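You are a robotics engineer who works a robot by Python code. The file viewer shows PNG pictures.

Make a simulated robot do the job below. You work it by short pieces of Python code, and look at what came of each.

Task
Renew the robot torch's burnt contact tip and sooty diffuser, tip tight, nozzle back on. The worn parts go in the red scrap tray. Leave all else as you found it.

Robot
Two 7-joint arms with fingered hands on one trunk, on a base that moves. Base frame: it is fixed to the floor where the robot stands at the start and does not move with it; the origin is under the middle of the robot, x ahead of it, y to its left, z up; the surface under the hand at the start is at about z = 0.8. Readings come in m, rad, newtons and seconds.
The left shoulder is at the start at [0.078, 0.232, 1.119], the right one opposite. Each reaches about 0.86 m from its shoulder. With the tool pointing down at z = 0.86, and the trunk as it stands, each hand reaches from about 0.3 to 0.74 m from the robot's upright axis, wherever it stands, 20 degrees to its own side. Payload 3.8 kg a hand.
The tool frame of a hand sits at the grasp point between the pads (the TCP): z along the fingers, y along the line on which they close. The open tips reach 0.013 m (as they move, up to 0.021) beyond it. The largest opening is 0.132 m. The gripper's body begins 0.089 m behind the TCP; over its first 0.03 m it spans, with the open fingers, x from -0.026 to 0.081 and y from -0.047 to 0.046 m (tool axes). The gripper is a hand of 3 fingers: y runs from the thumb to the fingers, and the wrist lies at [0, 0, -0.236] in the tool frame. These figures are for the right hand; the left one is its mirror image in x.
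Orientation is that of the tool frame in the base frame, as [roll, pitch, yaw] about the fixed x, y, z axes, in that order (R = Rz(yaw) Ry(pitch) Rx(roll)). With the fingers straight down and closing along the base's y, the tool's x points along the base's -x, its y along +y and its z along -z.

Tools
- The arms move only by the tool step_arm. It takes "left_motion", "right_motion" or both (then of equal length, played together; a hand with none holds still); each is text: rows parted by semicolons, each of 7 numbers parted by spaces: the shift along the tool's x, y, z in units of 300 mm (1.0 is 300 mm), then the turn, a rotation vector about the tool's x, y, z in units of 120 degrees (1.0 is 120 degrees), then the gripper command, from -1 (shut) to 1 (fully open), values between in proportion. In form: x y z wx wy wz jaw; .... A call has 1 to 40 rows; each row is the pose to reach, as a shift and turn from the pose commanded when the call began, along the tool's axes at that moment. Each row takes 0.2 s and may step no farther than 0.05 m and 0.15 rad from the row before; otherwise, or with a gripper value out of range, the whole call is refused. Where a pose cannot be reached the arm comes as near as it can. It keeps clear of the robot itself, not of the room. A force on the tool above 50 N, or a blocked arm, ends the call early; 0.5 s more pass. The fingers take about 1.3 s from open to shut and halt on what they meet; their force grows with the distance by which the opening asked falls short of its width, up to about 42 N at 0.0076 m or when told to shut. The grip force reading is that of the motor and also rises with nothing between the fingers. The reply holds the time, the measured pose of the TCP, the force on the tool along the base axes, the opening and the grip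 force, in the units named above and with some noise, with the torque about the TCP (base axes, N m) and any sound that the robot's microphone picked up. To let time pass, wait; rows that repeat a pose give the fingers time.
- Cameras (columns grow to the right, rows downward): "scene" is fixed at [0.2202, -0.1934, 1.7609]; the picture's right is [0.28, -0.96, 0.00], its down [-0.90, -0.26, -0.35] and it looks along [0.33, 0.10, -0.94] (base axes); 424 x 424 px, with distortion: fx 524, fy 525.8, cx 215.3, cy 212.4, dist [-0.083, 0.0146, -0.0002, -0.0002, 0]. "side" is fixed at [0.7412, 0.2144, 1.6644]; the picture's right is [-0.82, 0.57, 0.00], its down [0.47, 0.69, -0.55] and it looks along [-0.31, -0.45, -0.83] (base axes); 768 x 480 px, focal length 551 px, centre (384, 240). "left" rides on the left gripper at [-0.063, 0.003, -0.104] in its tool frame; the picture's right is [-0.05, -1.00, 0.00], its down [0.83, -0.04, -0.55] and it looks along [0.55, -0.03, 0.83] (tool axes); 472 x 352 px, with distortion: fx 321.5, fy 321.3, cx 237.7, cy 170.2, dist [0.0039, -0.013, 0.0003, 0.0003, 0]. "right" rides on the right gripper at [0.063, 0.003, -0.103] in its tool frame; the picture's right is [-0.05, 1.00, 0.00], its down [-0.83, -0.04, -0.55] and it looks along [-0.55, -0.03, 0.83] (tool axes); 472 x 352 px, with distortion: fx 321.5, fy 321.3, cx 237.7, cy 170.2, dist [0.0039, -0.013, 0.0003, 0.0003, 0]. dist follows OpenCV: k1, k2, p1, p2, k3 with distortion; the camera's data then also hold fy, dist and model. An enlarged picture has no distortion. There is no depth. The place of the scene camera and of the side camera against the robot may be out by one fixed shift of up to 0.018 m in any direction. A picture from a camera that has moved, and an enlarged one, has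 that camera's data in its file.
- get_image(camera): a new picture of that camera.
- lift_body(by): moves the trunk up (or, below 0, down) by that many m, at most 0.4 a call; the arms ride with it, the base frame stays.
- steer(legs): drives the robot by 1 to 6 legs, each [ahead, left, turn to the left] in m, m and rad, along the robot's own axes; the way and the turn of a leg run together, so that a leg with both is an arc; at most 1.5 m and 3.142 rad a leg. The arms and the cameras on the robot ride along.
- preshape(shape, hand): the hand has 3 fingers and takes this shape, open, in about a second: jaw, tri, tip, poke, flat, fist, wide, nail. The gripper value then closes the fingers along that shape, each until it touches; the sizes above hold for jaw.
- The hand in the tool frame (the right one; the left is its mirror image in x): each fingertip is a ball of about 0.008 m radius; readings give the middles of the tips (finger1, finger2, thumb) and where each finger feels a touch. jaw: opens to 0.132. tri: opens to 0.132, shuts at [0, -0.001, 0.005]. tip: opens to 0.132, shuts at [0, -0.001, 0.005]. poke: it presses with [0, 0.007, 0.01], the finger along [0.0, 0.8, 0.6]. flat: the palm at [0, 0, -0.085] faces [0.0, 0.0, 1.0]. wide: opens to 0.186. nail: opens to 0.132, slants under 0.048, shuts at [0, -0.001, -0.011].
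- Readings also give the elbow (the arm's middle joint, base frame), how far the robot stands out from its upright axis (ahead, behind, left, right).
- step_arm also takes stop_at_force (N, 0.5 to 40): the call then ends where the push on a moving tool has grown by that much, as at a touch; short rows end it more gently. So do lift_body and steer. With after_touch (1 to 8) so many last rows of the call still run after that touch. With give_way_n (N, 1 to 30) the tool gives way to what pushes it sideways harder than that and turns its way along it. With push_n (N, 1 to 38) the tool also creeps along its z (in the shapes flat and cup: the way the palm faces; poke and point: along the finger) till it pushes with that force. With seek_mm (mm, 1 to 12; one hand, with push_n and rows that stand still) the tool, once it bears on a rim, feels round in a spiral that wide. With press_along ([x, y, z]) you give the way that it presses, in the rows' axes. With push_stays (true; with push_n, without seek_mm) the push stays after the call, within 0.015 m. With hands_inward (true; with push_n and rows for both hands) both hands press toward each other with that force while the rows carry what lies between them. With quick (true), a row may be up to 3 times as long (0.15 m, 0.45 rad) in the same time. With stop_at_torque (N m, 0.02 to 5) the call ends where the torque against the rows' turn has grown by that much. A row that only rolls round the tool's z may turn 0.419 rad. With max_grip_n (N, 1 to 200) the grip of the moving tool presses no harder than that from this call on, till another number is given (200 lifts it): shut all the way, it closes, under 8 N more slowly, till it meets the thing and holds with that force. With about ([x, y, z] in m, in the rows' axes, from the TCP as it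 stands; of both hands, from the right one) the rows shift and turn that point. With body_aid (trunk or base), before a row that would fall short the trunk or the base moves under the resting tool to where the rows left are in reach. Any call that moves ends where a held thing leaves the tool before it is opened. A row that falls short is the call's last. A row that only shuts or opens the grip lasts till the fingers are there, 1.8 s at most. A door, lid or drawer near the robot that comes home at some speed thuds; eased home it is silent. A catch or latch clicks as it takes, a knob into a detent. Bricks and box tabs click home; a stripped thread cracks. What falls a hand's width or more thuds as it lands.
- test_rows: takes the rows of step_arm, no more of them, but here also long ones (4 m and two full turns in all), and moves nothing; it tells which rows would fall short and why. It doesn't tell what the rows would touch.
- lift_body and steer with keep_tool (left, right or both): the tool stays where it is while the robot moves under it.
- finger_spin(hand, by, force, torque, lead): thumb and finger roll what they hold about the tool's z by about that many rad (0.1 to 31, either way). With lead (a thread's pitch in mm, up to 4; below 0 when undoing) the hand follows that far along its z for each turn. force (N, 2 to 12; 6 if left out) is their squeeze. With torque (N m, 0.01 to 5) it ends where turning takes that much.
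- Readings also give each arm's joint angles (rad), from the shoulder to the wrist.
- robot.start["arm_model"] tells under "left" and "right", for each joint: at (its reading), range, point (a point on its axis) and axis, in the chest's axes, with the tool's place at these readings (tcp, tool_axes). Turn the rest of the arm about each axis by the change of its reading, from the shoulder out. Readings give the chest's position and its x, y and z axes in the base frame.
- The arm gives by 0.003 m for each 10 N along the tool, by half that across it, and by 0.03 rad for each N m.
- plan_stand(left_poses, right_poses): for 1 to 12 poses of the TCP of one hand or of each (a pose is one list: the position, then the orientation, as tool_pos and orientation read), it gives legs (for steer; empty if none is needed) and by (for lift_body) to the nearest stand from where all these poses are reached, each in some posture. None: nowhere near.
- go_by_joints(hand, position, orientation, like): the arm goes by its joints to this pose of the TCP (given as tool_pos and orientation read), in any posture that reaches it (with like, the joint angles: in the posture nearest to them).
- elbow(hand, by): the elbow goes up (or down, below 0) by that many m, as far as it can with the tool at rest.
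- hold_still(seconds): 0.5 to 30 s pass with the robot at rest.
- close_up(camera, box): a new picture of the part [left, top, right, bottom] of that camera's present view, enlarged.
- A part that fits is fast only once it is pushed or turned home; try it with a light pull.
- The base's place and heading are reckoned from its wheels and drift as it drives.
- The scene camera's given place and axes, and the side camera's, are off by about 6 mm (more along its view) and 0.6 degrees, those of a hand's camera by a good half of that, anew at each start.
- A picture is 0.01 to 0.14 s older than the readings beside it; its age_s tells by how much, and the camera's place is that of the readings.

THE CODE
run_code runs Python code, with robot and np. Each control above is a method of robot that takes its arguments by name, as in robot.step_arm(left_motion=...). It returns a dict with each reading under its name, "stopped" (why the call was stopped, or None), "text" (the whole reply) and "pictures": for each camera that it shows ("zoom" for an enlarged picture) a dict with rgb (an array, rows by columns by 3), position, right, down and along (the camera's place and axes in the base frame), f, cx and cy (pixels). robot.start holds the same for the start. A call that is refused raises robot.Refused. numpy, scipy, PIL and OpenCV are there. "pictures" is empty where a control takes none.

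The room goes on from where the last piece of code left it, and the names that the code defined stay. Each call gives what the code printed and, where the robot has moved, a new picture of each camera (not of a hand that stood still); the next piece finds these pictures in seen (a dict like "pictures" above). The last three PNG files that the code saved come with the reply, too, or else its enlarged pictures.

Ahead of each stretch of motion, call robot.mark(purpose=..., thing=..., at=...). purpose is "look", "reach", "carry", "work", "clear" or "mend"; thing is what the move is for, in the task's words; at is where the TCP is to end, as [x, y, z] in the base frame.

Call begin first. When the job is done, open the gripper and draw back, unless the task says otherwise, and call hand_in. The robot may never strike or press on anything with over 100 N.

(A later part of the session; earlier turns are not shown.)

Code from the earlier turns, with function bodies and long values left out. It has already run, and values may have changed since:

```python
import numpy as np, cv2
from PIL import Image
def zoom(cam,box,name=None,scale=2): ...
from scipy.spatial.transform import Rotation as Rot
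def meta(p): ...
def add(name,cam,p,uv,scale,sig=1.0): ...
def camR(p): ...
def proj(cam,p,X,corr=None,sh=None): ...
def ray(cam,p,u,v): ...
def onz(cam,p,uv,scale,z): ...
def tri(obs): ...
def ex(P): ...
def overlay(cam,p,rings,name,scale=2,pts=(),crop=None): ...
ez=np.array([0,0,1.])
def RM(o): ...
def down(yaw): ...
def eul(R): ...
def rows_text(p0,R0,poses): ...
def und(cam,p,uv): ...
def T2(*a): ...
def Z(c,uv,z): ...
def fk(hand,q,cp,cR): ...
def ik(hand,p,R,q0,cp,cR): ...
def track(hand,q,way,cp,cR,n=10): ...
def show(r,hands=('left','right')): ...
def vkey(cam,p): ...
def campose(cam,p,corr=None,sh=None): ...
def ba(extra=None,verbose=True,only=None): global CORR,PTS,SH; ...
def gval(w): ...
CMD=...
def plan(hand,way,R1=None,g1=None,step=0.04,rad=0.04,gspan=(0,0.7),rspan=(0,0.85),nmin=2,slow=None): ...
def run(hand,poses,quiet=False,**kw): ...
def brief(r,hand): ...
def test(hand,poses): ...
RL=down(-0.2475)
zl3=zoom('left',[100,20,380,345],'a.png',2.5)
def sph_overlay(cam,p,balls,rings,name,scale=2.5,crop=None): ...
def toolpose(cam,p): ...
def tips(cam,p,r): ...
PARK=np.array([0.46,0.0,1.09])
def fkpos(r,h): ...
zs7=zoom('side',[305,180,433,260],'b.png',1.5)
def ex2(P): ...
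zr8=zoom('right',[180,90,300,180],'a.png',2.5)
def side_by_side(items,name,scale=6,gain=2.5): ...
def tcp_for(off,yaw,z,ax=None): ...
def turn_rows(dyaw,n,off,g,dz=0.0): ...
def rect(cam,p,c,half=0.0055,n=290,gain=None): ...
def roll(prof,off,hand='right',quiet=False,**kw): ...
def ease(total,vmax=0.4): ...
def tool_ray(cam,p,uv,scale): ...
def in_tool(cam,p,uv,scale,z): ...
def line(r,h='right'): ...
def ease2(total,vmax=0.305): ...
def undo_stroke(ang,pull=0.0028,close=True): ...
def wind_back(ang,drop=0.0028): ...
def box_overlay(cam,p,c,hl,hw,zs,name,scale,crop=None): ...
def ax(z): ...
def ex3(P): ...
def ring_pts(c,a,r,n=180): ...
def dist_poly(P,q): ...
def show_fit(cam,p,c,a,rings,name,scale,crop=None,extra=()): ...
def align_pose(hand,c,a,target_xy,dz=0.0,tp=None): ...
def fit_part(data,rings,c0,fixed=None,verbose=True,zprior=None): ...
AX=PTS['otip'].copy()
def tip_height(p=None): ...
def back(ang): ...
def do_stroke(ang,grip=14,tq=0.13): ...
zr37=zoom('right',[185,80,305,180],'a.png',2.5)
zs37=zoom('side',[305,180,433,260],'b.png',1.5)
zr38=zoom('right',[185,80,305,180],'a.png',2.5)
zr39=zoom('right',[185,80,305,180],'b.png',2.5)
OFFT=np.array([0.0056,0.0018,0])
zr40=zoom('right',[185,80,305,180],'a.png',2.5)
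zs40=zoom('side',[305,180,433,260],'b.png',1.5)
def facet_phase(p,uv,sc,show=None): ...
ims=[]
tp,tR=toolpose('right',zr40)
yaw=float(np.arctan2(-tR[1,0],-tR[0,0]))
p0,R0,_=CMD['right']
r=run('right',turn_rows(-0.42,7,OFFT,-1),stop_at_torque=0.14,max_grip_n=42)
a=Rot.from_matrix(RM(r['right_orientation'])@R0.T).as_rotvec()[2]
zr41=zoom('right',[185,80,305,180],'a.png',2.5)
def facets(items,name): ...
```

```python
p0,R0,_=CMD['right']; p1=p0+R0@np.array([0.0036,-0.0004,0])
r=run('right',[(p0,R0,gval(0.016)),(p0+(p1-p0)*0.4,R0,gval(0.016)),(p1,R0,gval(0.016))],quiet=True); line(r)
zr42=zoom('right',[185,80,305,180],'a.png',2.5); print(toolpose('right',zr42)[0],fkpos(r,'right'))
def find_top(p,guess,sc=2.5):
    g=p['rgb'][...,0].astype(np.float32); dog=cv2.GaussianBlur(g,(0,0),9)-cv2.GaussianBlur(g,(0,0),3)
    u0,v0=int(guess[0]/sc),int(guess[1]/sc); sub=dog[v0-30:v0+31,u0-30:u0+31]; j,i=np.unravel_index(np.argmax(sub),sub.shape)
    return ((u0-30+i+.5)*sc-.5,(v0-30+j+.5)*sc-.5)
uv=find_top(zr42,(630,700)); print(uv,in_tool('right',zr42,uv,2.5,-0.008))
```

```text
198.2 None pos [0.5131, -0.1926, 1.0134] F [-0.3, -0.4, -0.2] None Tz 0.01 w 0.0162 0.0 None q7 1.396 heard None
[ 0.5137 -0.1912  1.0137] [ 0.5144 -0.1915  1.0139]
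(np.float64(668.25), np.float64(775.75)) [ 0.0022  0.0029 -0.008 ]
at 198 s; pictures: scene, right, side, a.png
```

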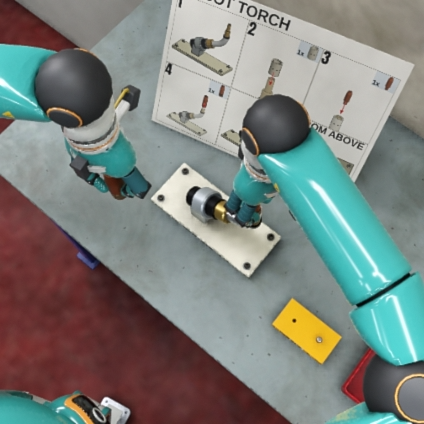

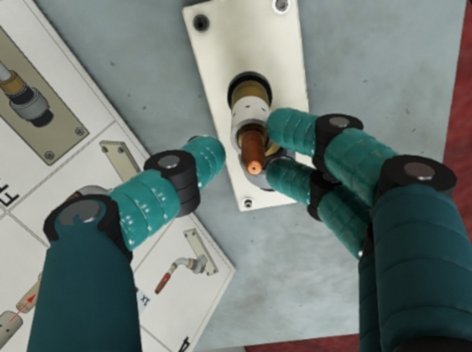

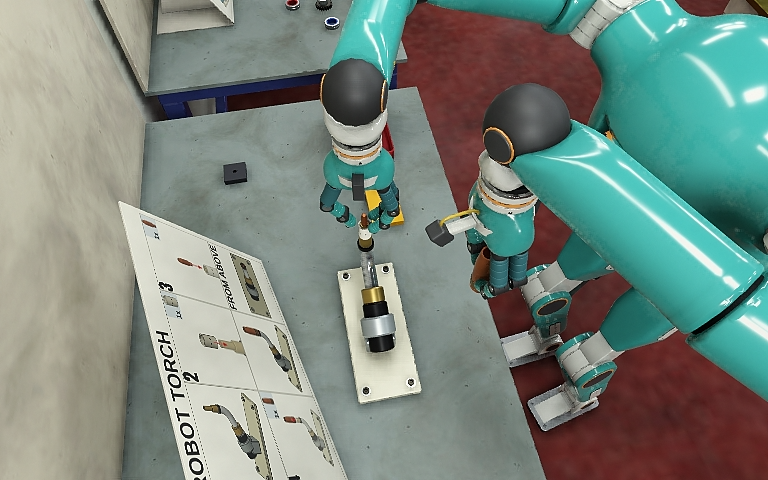

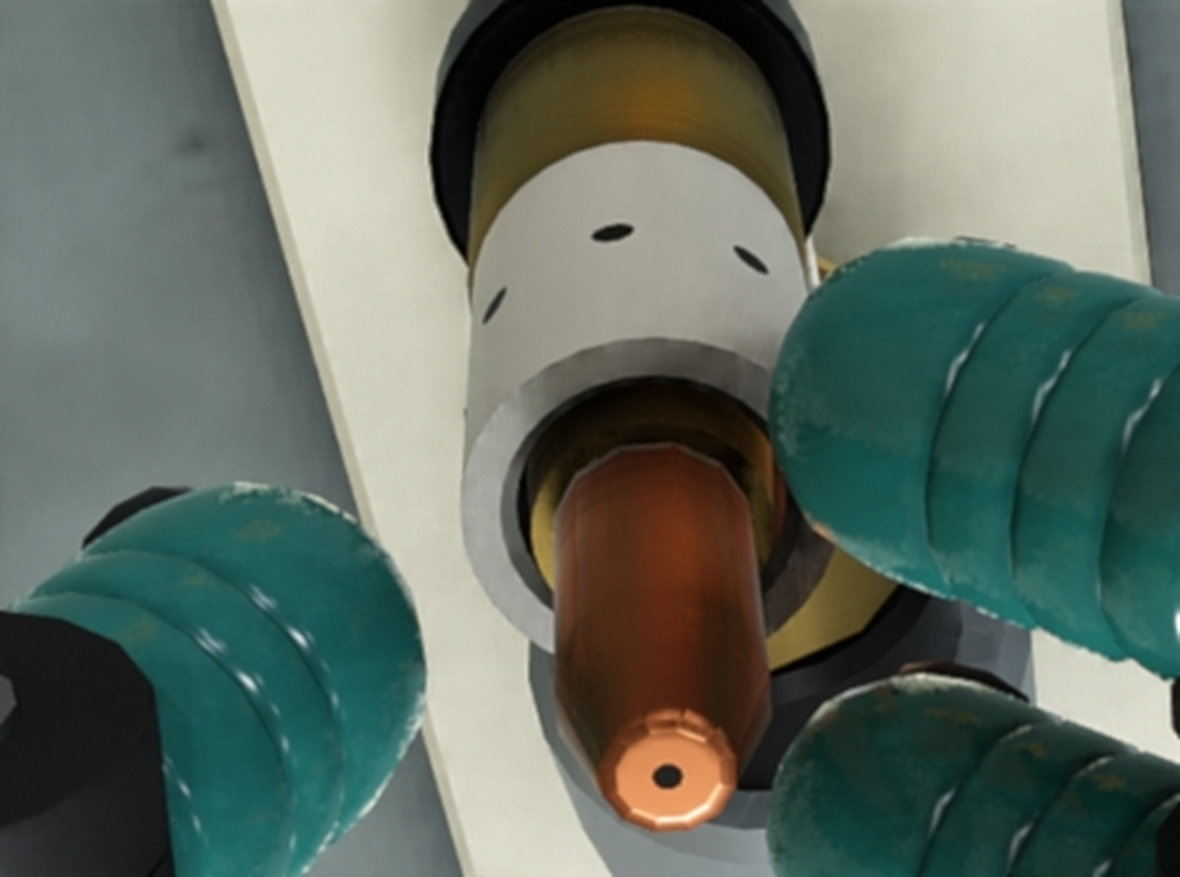

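```python
p0,R0,_=CMD['right']; p1=p0+R0@np.array([0.0022-0.0053,0.0029-0.0016,0])
r=run('right',[(p1,R0,gval(0.016)),(p1,R0,gval(0.012)),(p1,R0,-1),(p1,R0,-1)],quiet=True,max_grip_n=36); line(r)
zr43=zoom('right',[185,80,305,180],'a.png',2.5)
uv43=find_top(zr43,(640,700)); cur=in_tool('right',zr43,uv43,2.5,-0.008); print(uv43,cur,r['right_fingertips'])
```

```text
199.5 None pos [0.5164, -0.1888, 1.0125] F [3.7, -0.6, -0.2] [1.37, -0.49, 0.19] Tz -0.04 w 0.0083 36.3 [[0.0083, 0.006, 0.0056], None, [0.0007, -0.0018, 0.0008]] q7 1.4 heard None
(np.float64(658.25), np.float64(713.25)) [ 0.0054  0.0026 -0.008 ] [[0.0118, 0.0102, 0.0042], [-0.0114, -0.0018, -0.001], [-0.0001, -0.0067, 0.0006]]
at 200 s; pictures: scene, right, side, a.png
```

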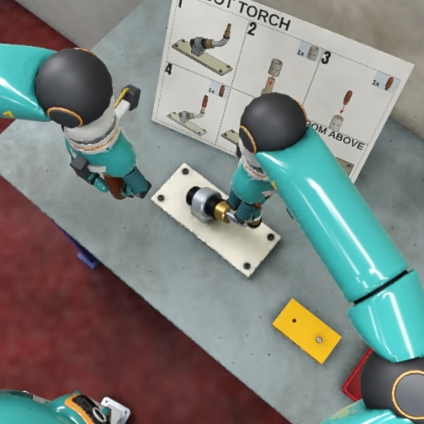

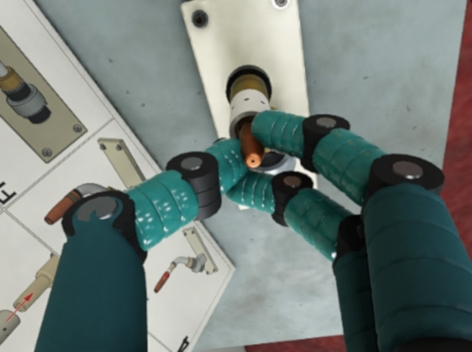

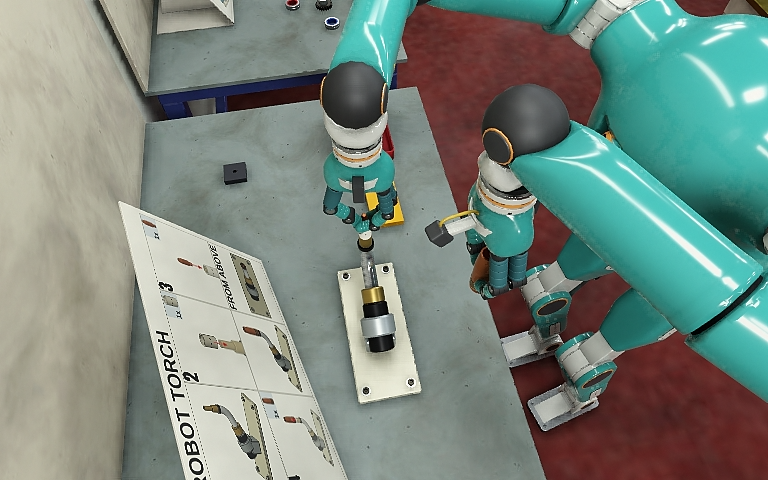

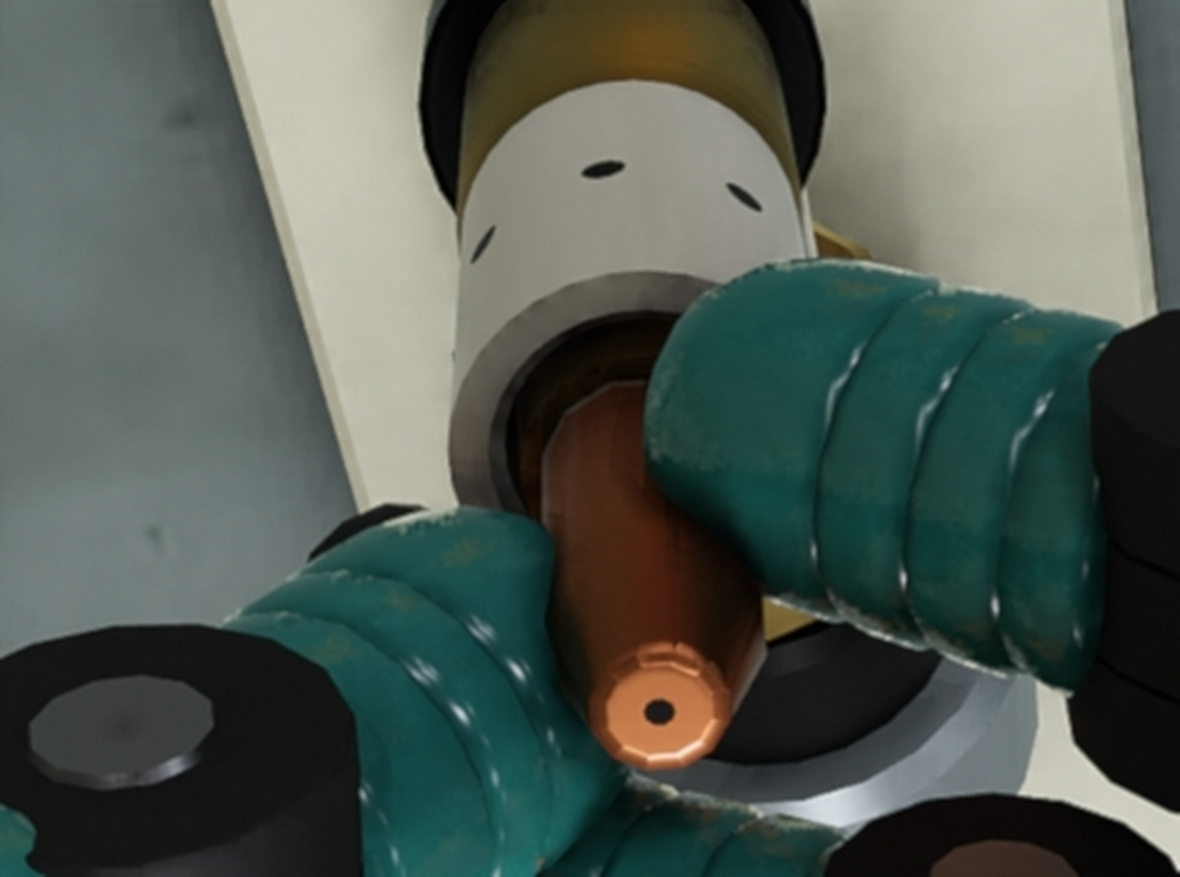

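```python
OFFT=np.array([0.0054,0.0020,0]); p0,R0,_=CMD['right']
r=run('right',turn_rows(-0.785,6,OFFT,-1),stop_at_torque=0.25)
a=Rot.from_matrix(RM(r['right_orientation'])@R0.T).as_rotvec()[2]; print('turned',a)
zr44=zoom('right',[185,80,305,180],'b.png',2.5)
uv44=find_top(zr44,(650,700)); print(in_tool('right',zr44,uv44,2.5,-0.008))
facets([(zr42,uv),(zr43,uv43),(zr44,uv44)],'a.png')
rr=np.array([AX[0],AX[1],0])-np.array(r['right_tool_pos']); print('torque on the tip',r['right_torque'][2]-np.cross(rr,r['right_force'])[2])
```

```text
time_s: 201.4
right_tool_pos: [0.5136, -0.1953, 1.0129]
right_orientation: [3.14, -0.002, -2.937]
right_force: [-1.5, -4.1, -0.4]
right_torque: [0.06, 0.06, 0.04]
right_grip_width: 0.0068
right_finger_force: 36.3
right_fingertips: [[0.0115, 0.0086, 0.0043], [-0.0118, -0.003, -0.0009], [0.0004, -0.0061, 0.0005]]
right_touch: [[0.0072, 0.0058, 0.0064], -, [-0.0007, -0.0027, -0.0002]]
right_joint angles: [2.168, 0.794, -1.438, 1.37, -1.264, 1.611, 2.162]
right joints allow a turn about the tool's z of: [0.873, -5.061]
cmd [ 0.5165 -0.1911  1.0137]
turned -0.783174247458473
[ 0.0035  0.0039 -0.008 ]
torque on the tip 0.02365987570256687
at 201 s; pictures: scene, right, side, b.png, a.png
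```

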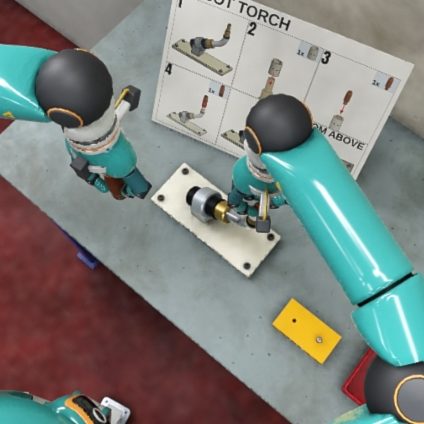

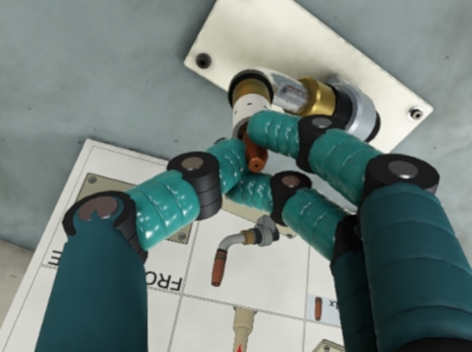

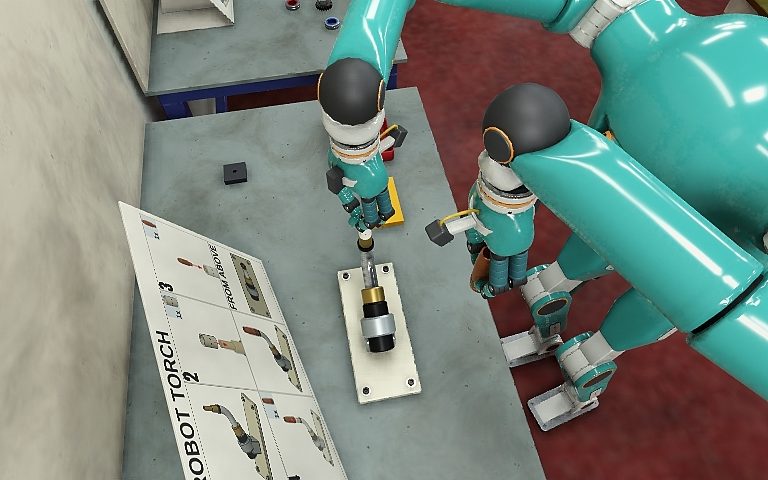

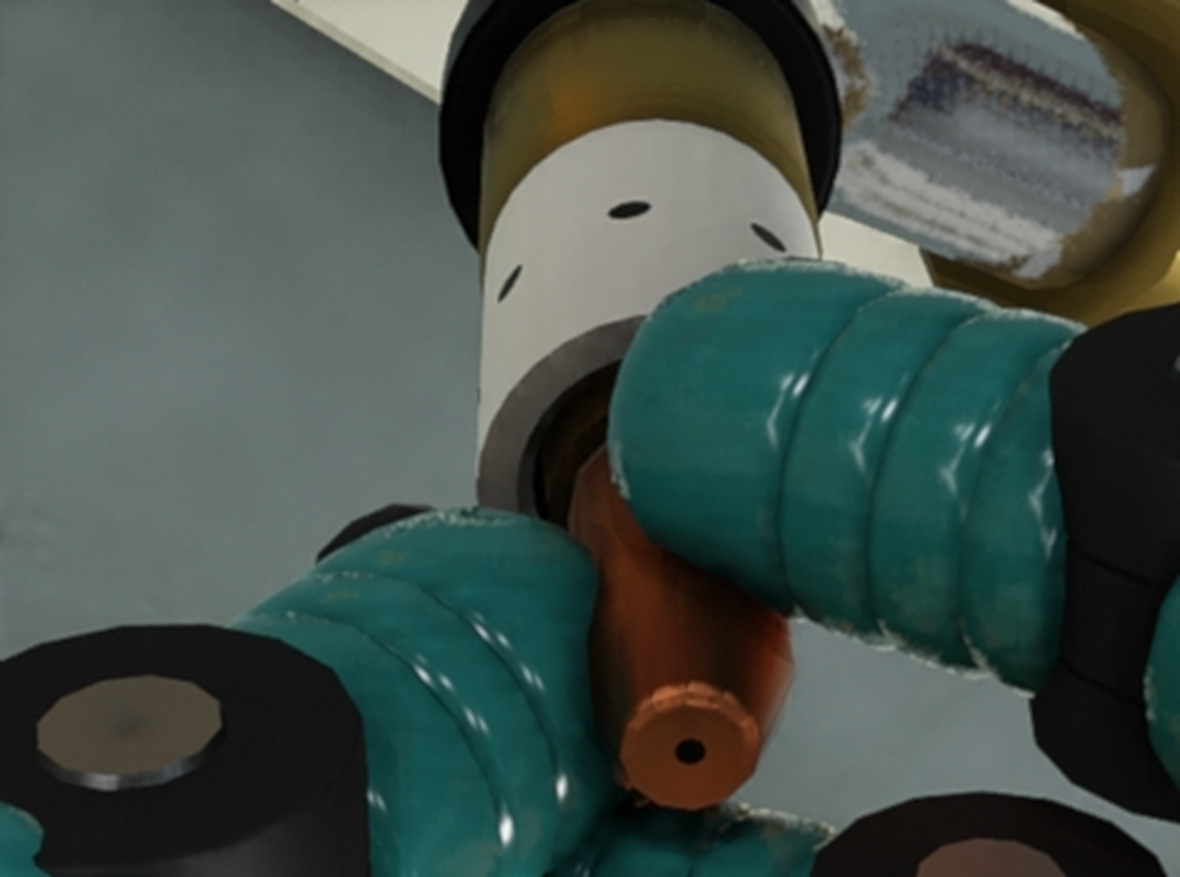

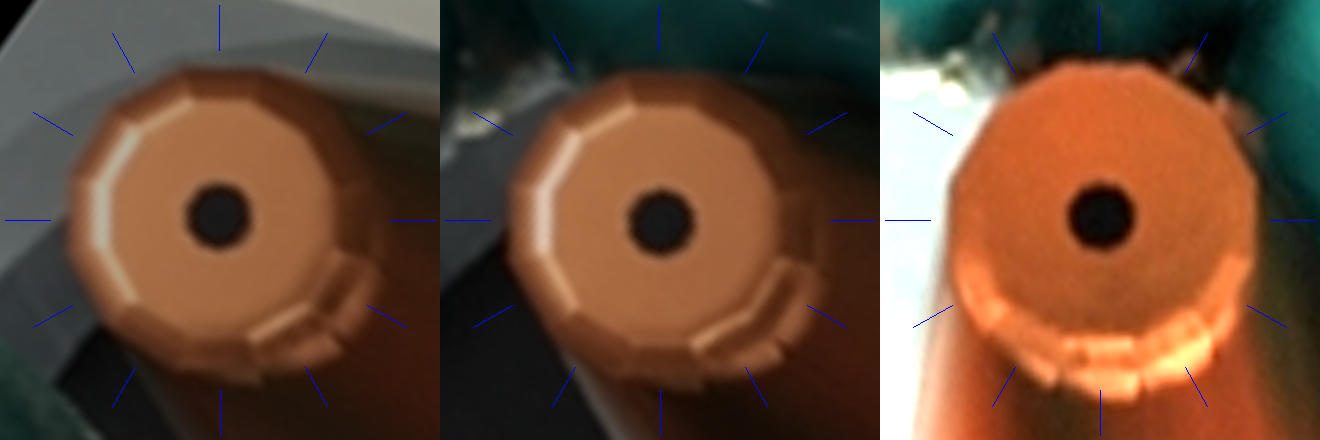

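```python
p0,R0,_=CMD['right']; RP=np.array([0.385,-0.35,1.13])
robot.mark(purpose='clear',thing='new contact tip',at=[float(a) for a in RP])
r=run('right',[(p0,R0,gval(0.028))],quiet=True); line(r)
if r['right_grip_width']<0.015 or r.get('right_touch'):
    r=run('right',[(p0,R0,gval(0.028))],quiet=True); line(r)
ps=plan('right',[[p0[0],p0[1],1.075],RP],R1=down(0.9),g1=1.0,step=0.04,rad=0.035,gspan=(0.25,0.9),rspan=(0.2,1.0))
r=run('right',ps,max_grip_n=200)
zs45=zoom('side',[305,190,433,270],'a.png',1.5); zc45=zoom('scene',[218,180,290,252],'b.png',2)
zl45=zoom('left',[150,50,330,280],'c.png',2.5)
print(r['text'])
```

```text
203.7 None pos [0.5135, -0.1956, 1.0128] F [-0.5, 0.0, -0.4] [-0.15, -0.2, 0.26] Tz -0.02 w 0.0276 0.1 None q7 2.162 heard None
time_s: 206.2
right_tool_pos: [0.3832, -0.3518, 1.1313]
right_orientation: [-3.138, 0.003, -2.248]
right_force: [0.1, 0.4, 0.5]
right_torque: [0.0, -0.02, -0.04]
right_grip_width: 0.1312
right_finger_force: 0.1
right_fingertips: [[0.0119, 0.0735, 0.0052], [-0.0117, 0.0744, 0.0053], [-0.0012, -0.0755, 0.0042]]
right_joint angles: [2.201, 1.361, -1.215, 1.719, -1.133, 1.902, 1.37]
right joints allow a turn about the tool's z of: [1.745, -4.363]
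cmd [ 0.385 -0.35   1.13 ]
time_s: 206.2
left_tool_pos: [0.4586, 0.0008, 1.0875]
left_orientation: [-3.141, 0.001, 2.896]
left_force: [-0.6, -0.1, -1.1]
left_torque: [0.0, 0.01, -0.04]
left_grip_width: 0.0174
left_finger_force: 21.9
left_shape: jaw
left_fingertips: [[-0.0119, 0.0162, 0.0047], [0.0117, 0.0141, 0.0053], [0.0005, -0.016, 0.0028]]
left_touch: [[-0.0095, 0.0119, 0.0048], [0.0064, 0.0117, 0.0042], [-0.0005, -0.0108, 0.0041]]
left_joint angles: [2.304, 1.089, -1.375, 1.785, -1.094, 1.686, -0.34]
left_elbow: [0.4046, 0.2911, 1.2754]
right_tool_pos: [0.3832, -0.3518, 1.1313]
right_orientation: [-3.138, 0.003, -2.248]
right_force: [0.1, 0.4, 0.5]
right_torque: [0.0, -0.02, -0.04]
right_grip_width: 0.1312
right_finger_force: 0.1
right_shape: tip
right_fingertips: [[0.0119, 0.0735, 0.0052], [-0.0117, 0.0744, 0.0053], [-0.0012, -0.0755, 0.0042]]
right_joint angles: [2.201, 1.361, -1.215, 1.719, -1.133, 1.902, 1.37]
right_elbow: [0.1525, -0.5081, 1.2545]
right joints allow a turn about the tool's z of: [1.745, -4.363]
trunk travel left (down, up): [-0.415, 0.066]
robot x, y, heading: [0.0, 0.0037, -0.252]
stands out: [0.541, 0.28, 0.445, 0.522]
chest position: [0.0271, -0.0059, 1.118]
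chest axes: [[0.9014, -0.2277, -0.3682], [0.2449, 0.9695, 0.0], [0.357, -0.0902, 0.9297]]
at 206 s; pictures: scene, right, side, a.png, b.png, c.png
```

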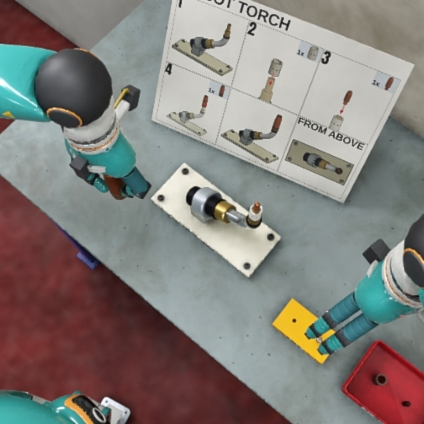

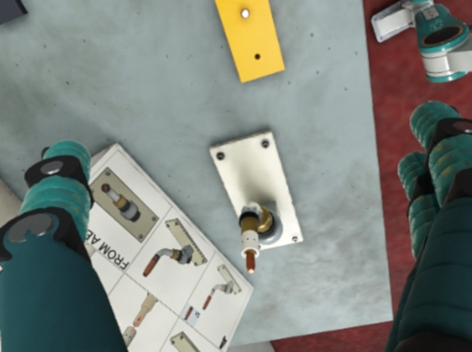

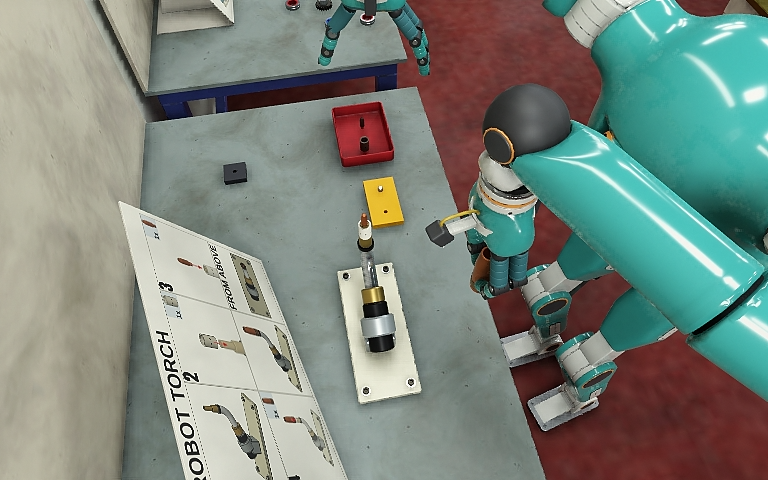

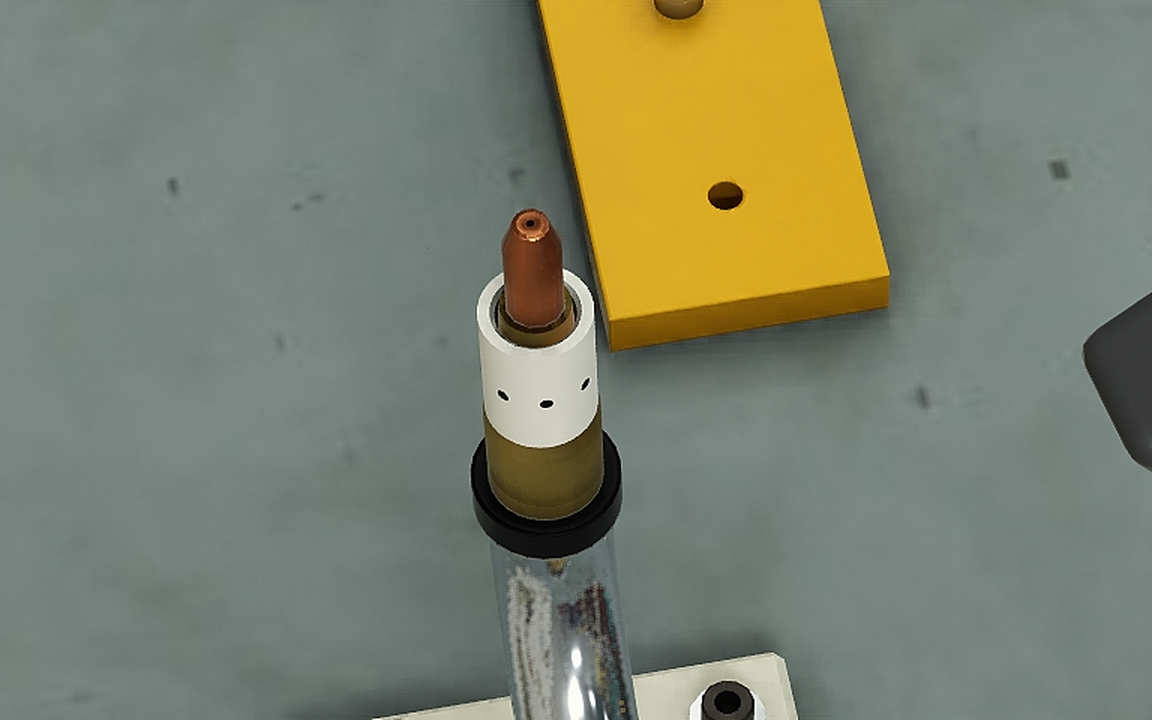

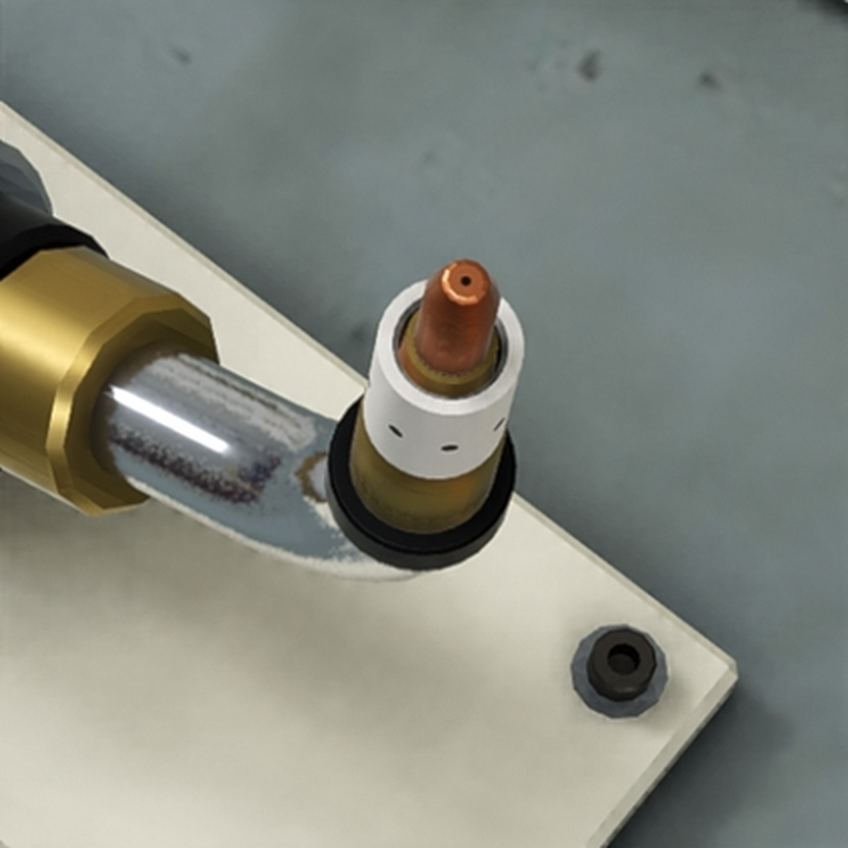

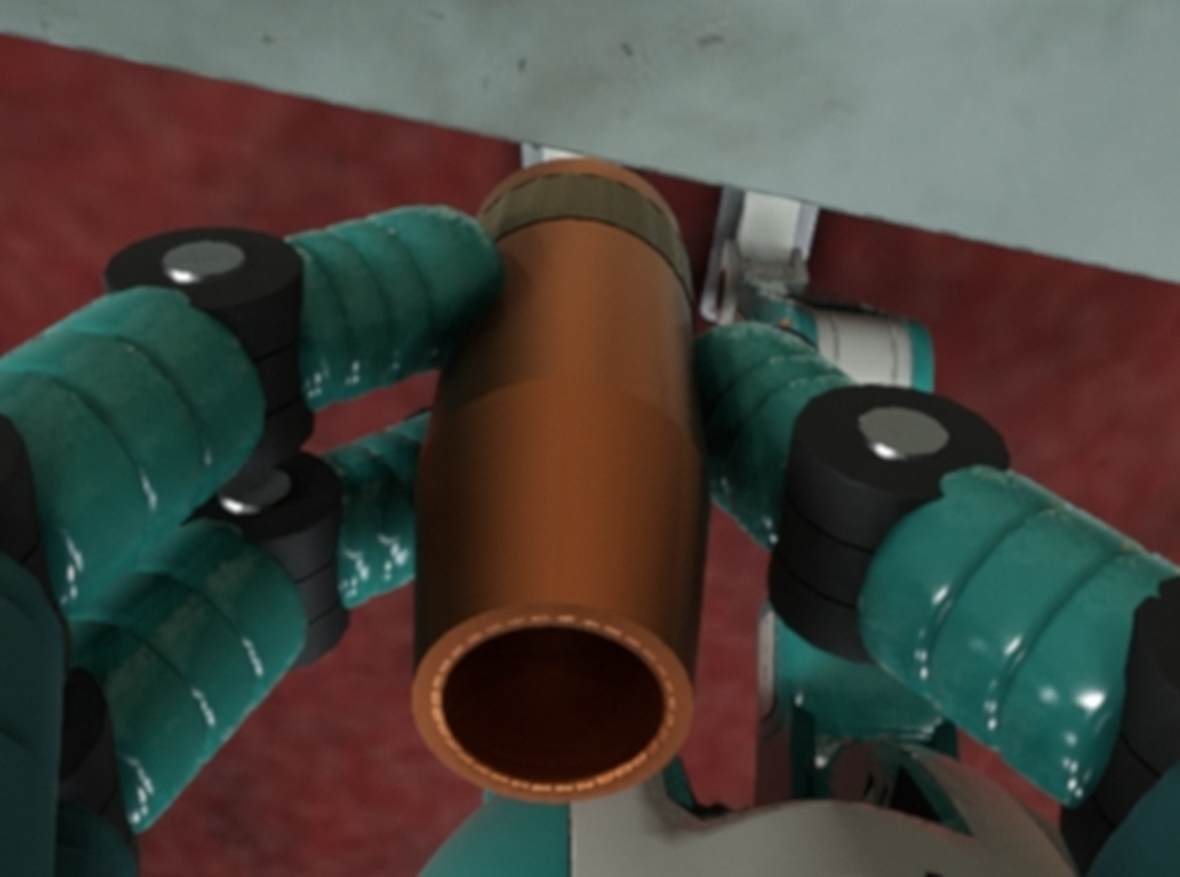

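```python
zr45=zoom('right',[210,215,290,280],'a.png',2.5)
NR={'top':(0.0727,0.0099),'bot':(0.0,0.0127)}
d0=[('left',zl3,2.5,'top',[(481,577),(580,506),(679,577),(580,646)]),('left',zl3,2.5,'bot',[(520,222),(545,202),(580,196),(615,202),(642,222)])]
d1=[('left',zl45,2.5,'top',[(412,703),(552,604),(693,703),(552,803)]),('left',zl45,2.5,'bot',[(482,208),(520,171),(577,157),(630,172),(668,208)])]
out=[]
for dd,z,guess in ((d0,zl3,np.array([AX[0],AX[1],0.95])),(d1,zl45,np.array([0.46,0.002,1.054]))):
    c,a=fit_part(dd,NR,guess); tp,tR=toolpose('left',z); out.append((tR.T@(c-tp),tR.T@a)); print('in tool',out[-1])
```

```text
foot [ 0.5121 -0.1921  0.951 ] +- [0.001  0.001  0.0012] lean [-0.0137  0.0013] +- [0.0061 0.0044] views [-0. -0.  0.] rms 0.2985496714976021
[ 0.1 -0.1  0.1 -0.2  0.3  0.3 -0.8 -0.   0.4 -0.  -0.   0. ]
in tool (array([-0.0017,  0.0014,  0.032 ]), array([ 0.0121, -0.0032, -0.9999]))
foot [0.4636 0.0011 1.0559] +- [0.001  0.001  0.0011] lean [-0.0126  0.0203] +- [0.0043 0.0029] views [0. 0. 0.] rms 0.10980091505923395
[-0.1  0.  -0.1  0.1 -0.2  0.1  0.2 -0.1 -0.1  0.   0.   0. ]
in tool (array([-0.0023,  0.0016,  0.0314]), array([ 0.0177,  0.0164, -0.9997]))
at 206 s; pictures: a.png
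```

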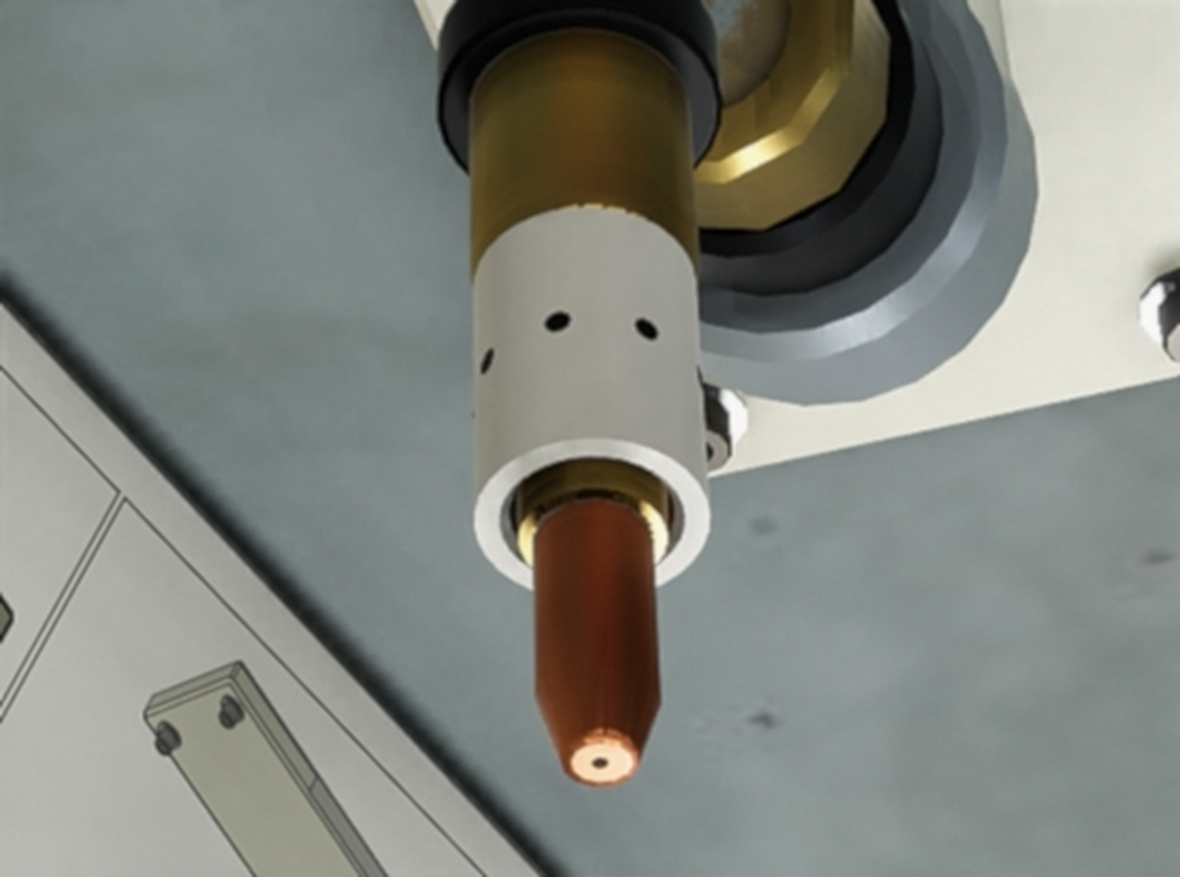

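```python
FN=np.array([-0.0011,0.0016,0.0325]); aN=RL@np.array([0.006,0.0196,-1.0])
RN=Rot.from_rotvec(np.cross(aN/np.linalg.norm(aN),ez)).as_matrix()@RL
HN=np.array([AX[0],AX[1],1.0045])-RN@FN; print(HN)
CMD['left'][0]=PARK.copy()
ps=plan('left',[[HN[0],HN[1],1.088],HN],R1=RN,step=0.032,rad=0.02)
ps=ps[:-1]+[ps[-1]]
print(np.array([p for p,_,_ in ps])); test('left',ps)
```

```text
[ 0.5095 -0.1938  1.037 ]
[[ 0.4618 -0.0069  1.0899]
 [ 0.4664 -0.0252  1.0897]
 [ 0.4737 -0.0538  1.0894]
 [ 0.481  -0.0824  1.0891]
 [ 0.4883 -0.111   1.0889]
 [ 0.4956 -0.1396  1.0886]
 [ 0.5029 -0.1682  1.0883]
 [ 0.5091 -0.1924  1.0773]
 [ 0.5095 -0.1938  1.0555]
 [ 0.5095 -0.1938  1.042 ]
 [ 0.5095 -0.1938  1.037 ]]
every row is in reach
left fingertips at the last pose, as now bent (base frame): [[0.525, -0.181, 1.031], [0.501, -0.177, 1.031], [0.506, -0.209, 1.032]]
at 206 s; pictures: scene, side
```

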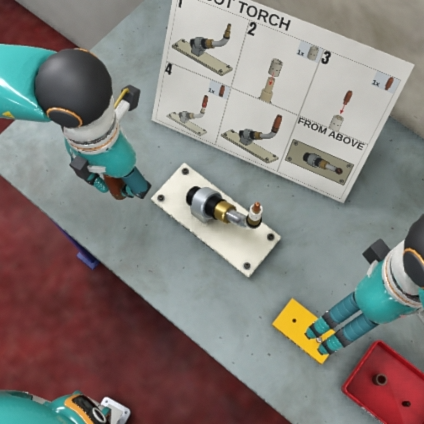

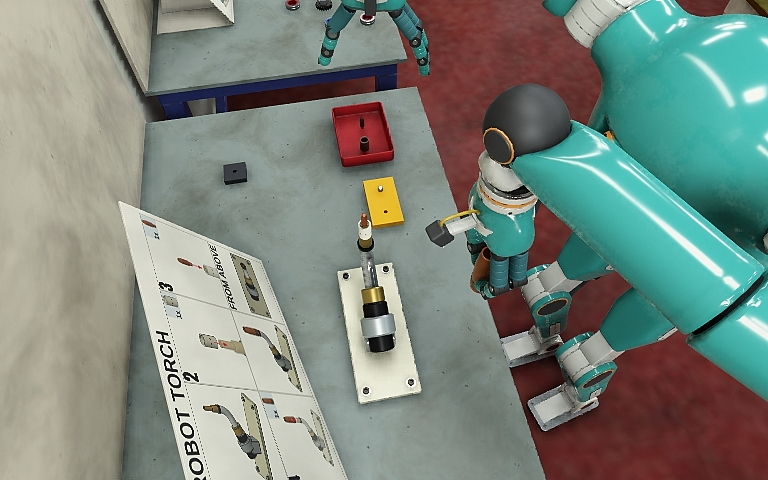

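```python
ps2=ps[:6]+[(np.array([0.5022,-0.165,1.088]),ps[6][1],-1),(np.array([0.5075,-0.1855,1.085]),ps[7][1],-1)]+[(np.array([HN[0],HN[1],z]),RN,-1) for z in (1.077,1.066,1.056,1.047,1.040,1.037)]
robot.mark(purpose='carry',thing='nozzle',at=[float(HN[0]),float(HN[1]),0.983])
r=run('left',ps2)
zl46=zoom('left',[150,50,330,280],'a.png',2.5); zc46=zoom('scene',[218,172,290,244],'b.png',2); zr46=zoom('right',[190,215,320,352],'c.png',2.5)
print(toolpose('left',zl46)[0],fkpos(r,'left'))
```

```text
time_s: 209.5
left_tool_pos: [0.5089, -0.1917, 1.0363]
left_orientation: [3.128, -0.006, 2.897]
left_force: [-0.1, -0.1, -1.2]
left_torque: [-0.02, -0.02, 0.01]
left_grip_width: 0.0174
left_finger_force: 22.2
left_fingertips: [[-0.0119, 0.0162, 0.0047], [0.0117, 0.0141, 0.0053], [0.0005, -0.016, 0.0028]]
left_touch: [[-0.009, 0.0118, 0.0039], [0.0067, 0.0105, 0.0051], [-0.0013, -0.011, 0.0045]]
left_joint angles: [2.276, 0.421, -1.435, 0.991, -1.232, 1.674, -0.504]
left joints allow a turn about the tool's z of: [2.443, -3.665]
cmd [ 0.5095 -0.1938  1.037 ]
[ 0.51   -0.1933  1.0353] [ 0.5099 -0.1918  1.0359]
at 210 s; pictures: scene, left, side, a.png, b.png, c.png
```

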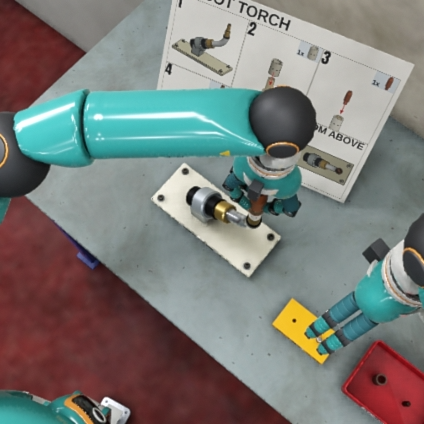

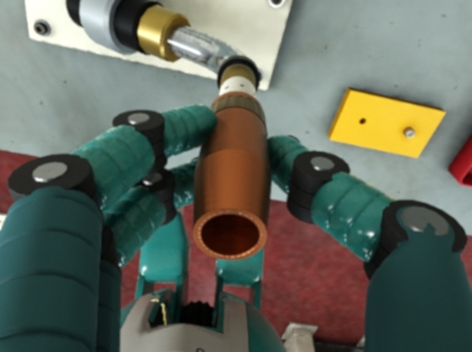

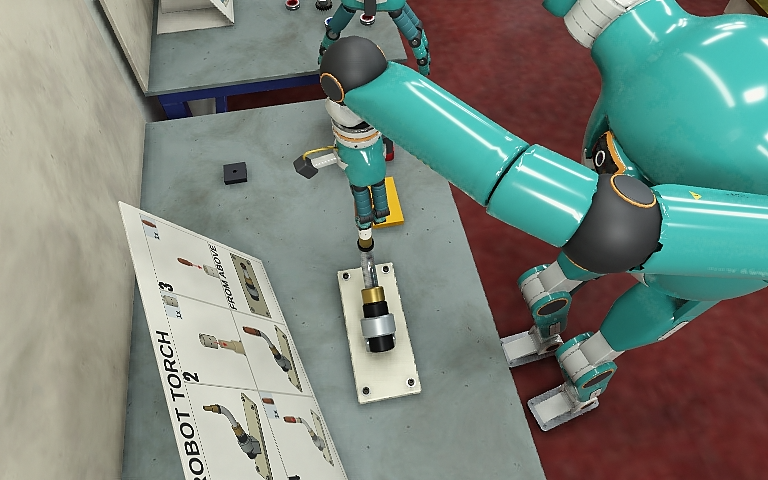

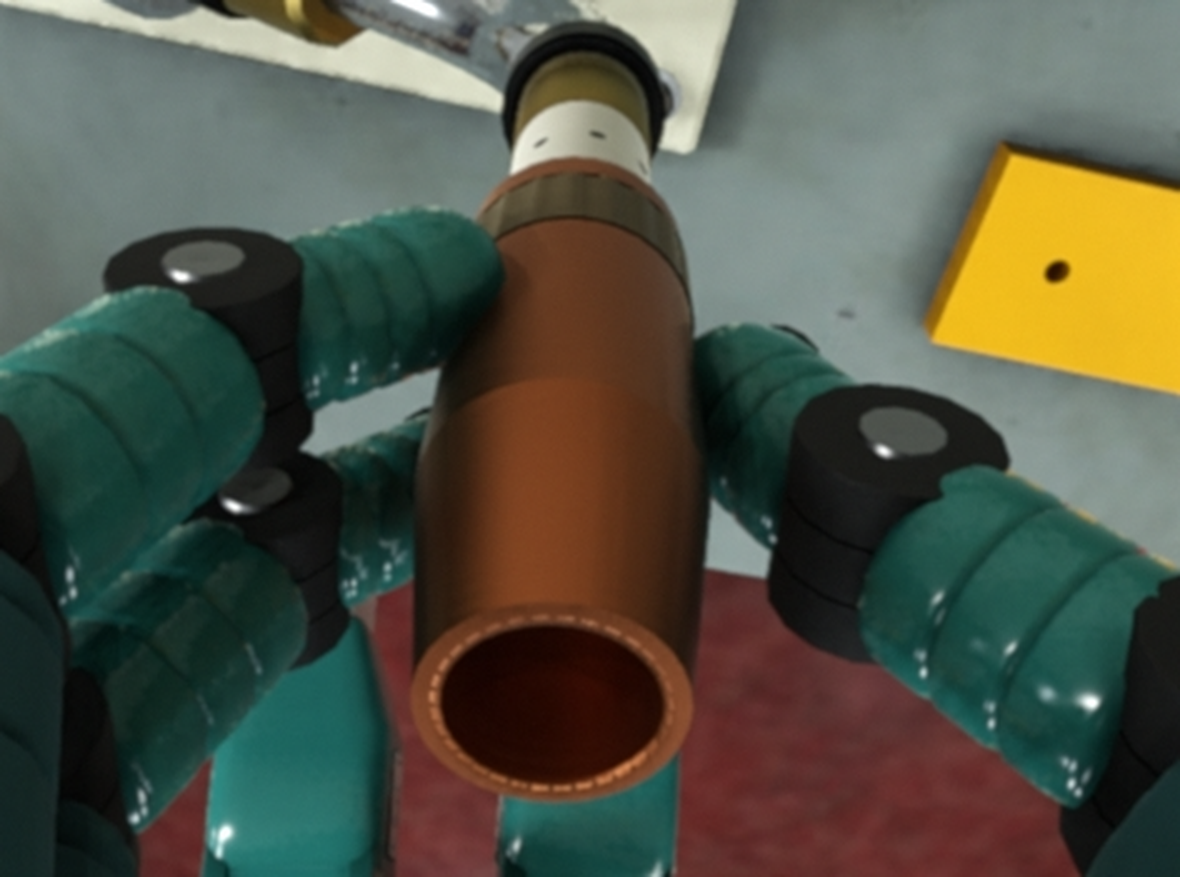

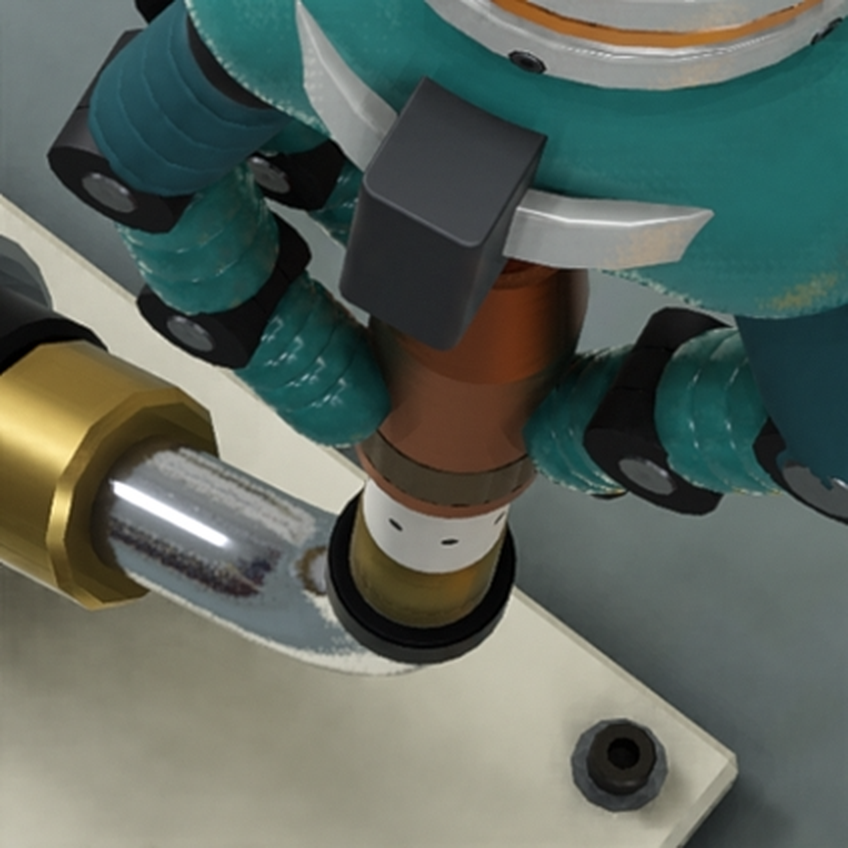

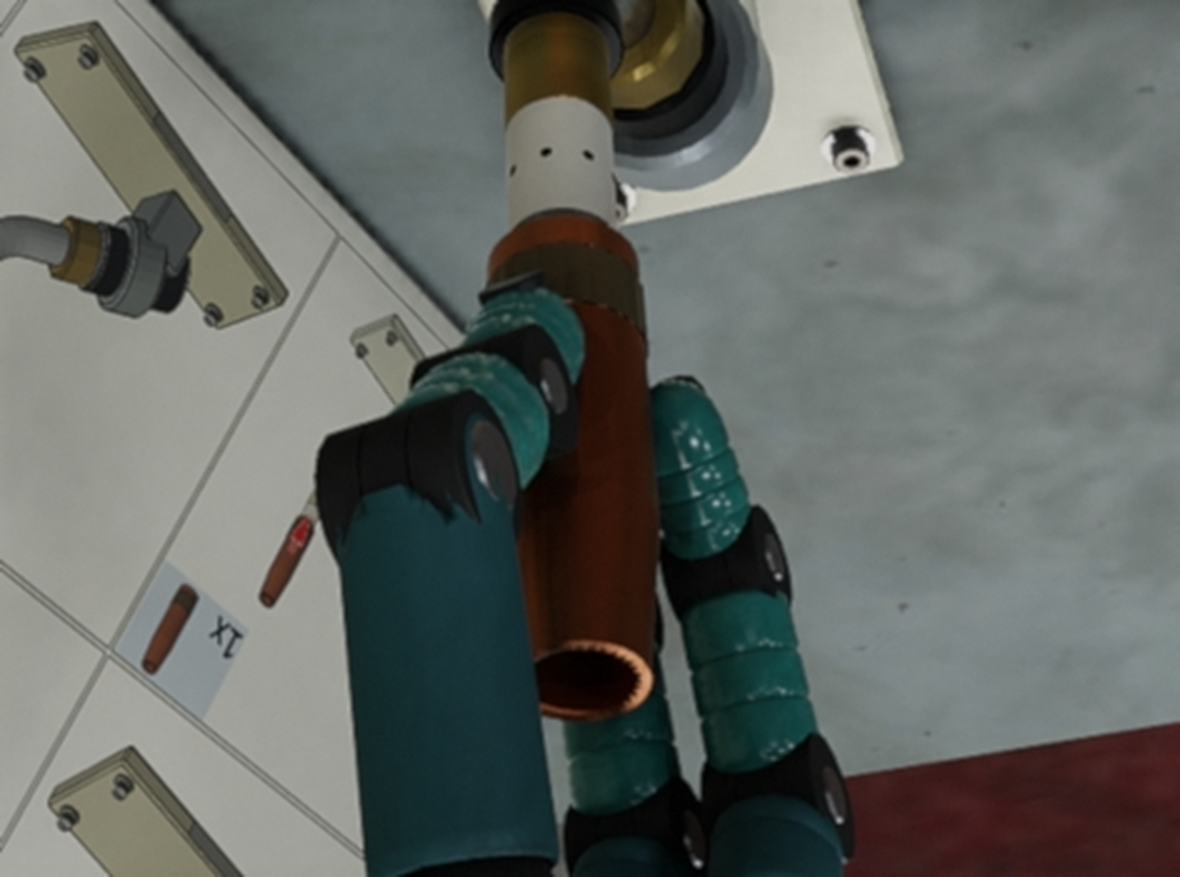

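```python
FX={'dtop':(0.9968,0.0095),'dbot':(0.9708,0.0095),'col':(0.9497,0.0127)}
data=[('left',zl46,2.5,'top',[(412,703),(552,604),(693,703),(552,803)]),('left',zl46,2.5,'bot',[(482,208),(520,171),(577,157),(630,172),(668,208)]),
('left',zl46,2.5,'dbot',[(517,140),(545,109),(582,100),(620,111),(646,142)]),
('scene',zc46,2,'bot',[(360,462),(385,499),(420,515),(450,518),(490,511),(520,491),(536,468)]),
('right',zr46,2.5,'bot',[(491,257),(515,226),(560,213),(605,222),(634,252)]),('right',zr46,2.5,'top',[(545,660),(590,642),(635,652),(653,680),(630,709),(585,720)]),
('right',zr46,2.5,'dbot',[(507,124),(528,103),(560,95),(592,104),(611,124)])]
cN,aN=fit_part(data,NR,np.array([AX[0],AX[1],1.004]),FX); print('offset',cN[:2]-AX[:2])
show_fit('scene',zc46,cN,aN,NR,'a.png',4,(600,450,1250,1350),[(0.9968,0.0095),(0.9708,0.0095)])
```

```text
foot [ 0.5106 -0.1914  1.002 ] +- [0.0001 0.0001 0.0003] lean [-0.0067  0.0079] +- [0.0029 0.0022] views [-0.0017  0.0005 -0.0019  0.      0.0029 -0.0022] rms 1.4739960802671443
[-0.8 -0.7  0.8  0.3  0.7  1.1  1.2  0.6  0.1  1.2 -0.1 -1.1 -1.  -0.5 -0.   2.4  1.  -0.3 -0.1 -0.4 -1.2  0.2  2.2  2.4  1.3 -1.3 -5.7 -1.  -0.6 -1.7 -1.2
 -0.8 -0.2 -0.1  0.6  0.5  1.3 -1.7  0.5 -1.9  0.   2.9 -2.2]
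offset [-0.0002  0.0004]
at 210 s; pictures: a.png
```

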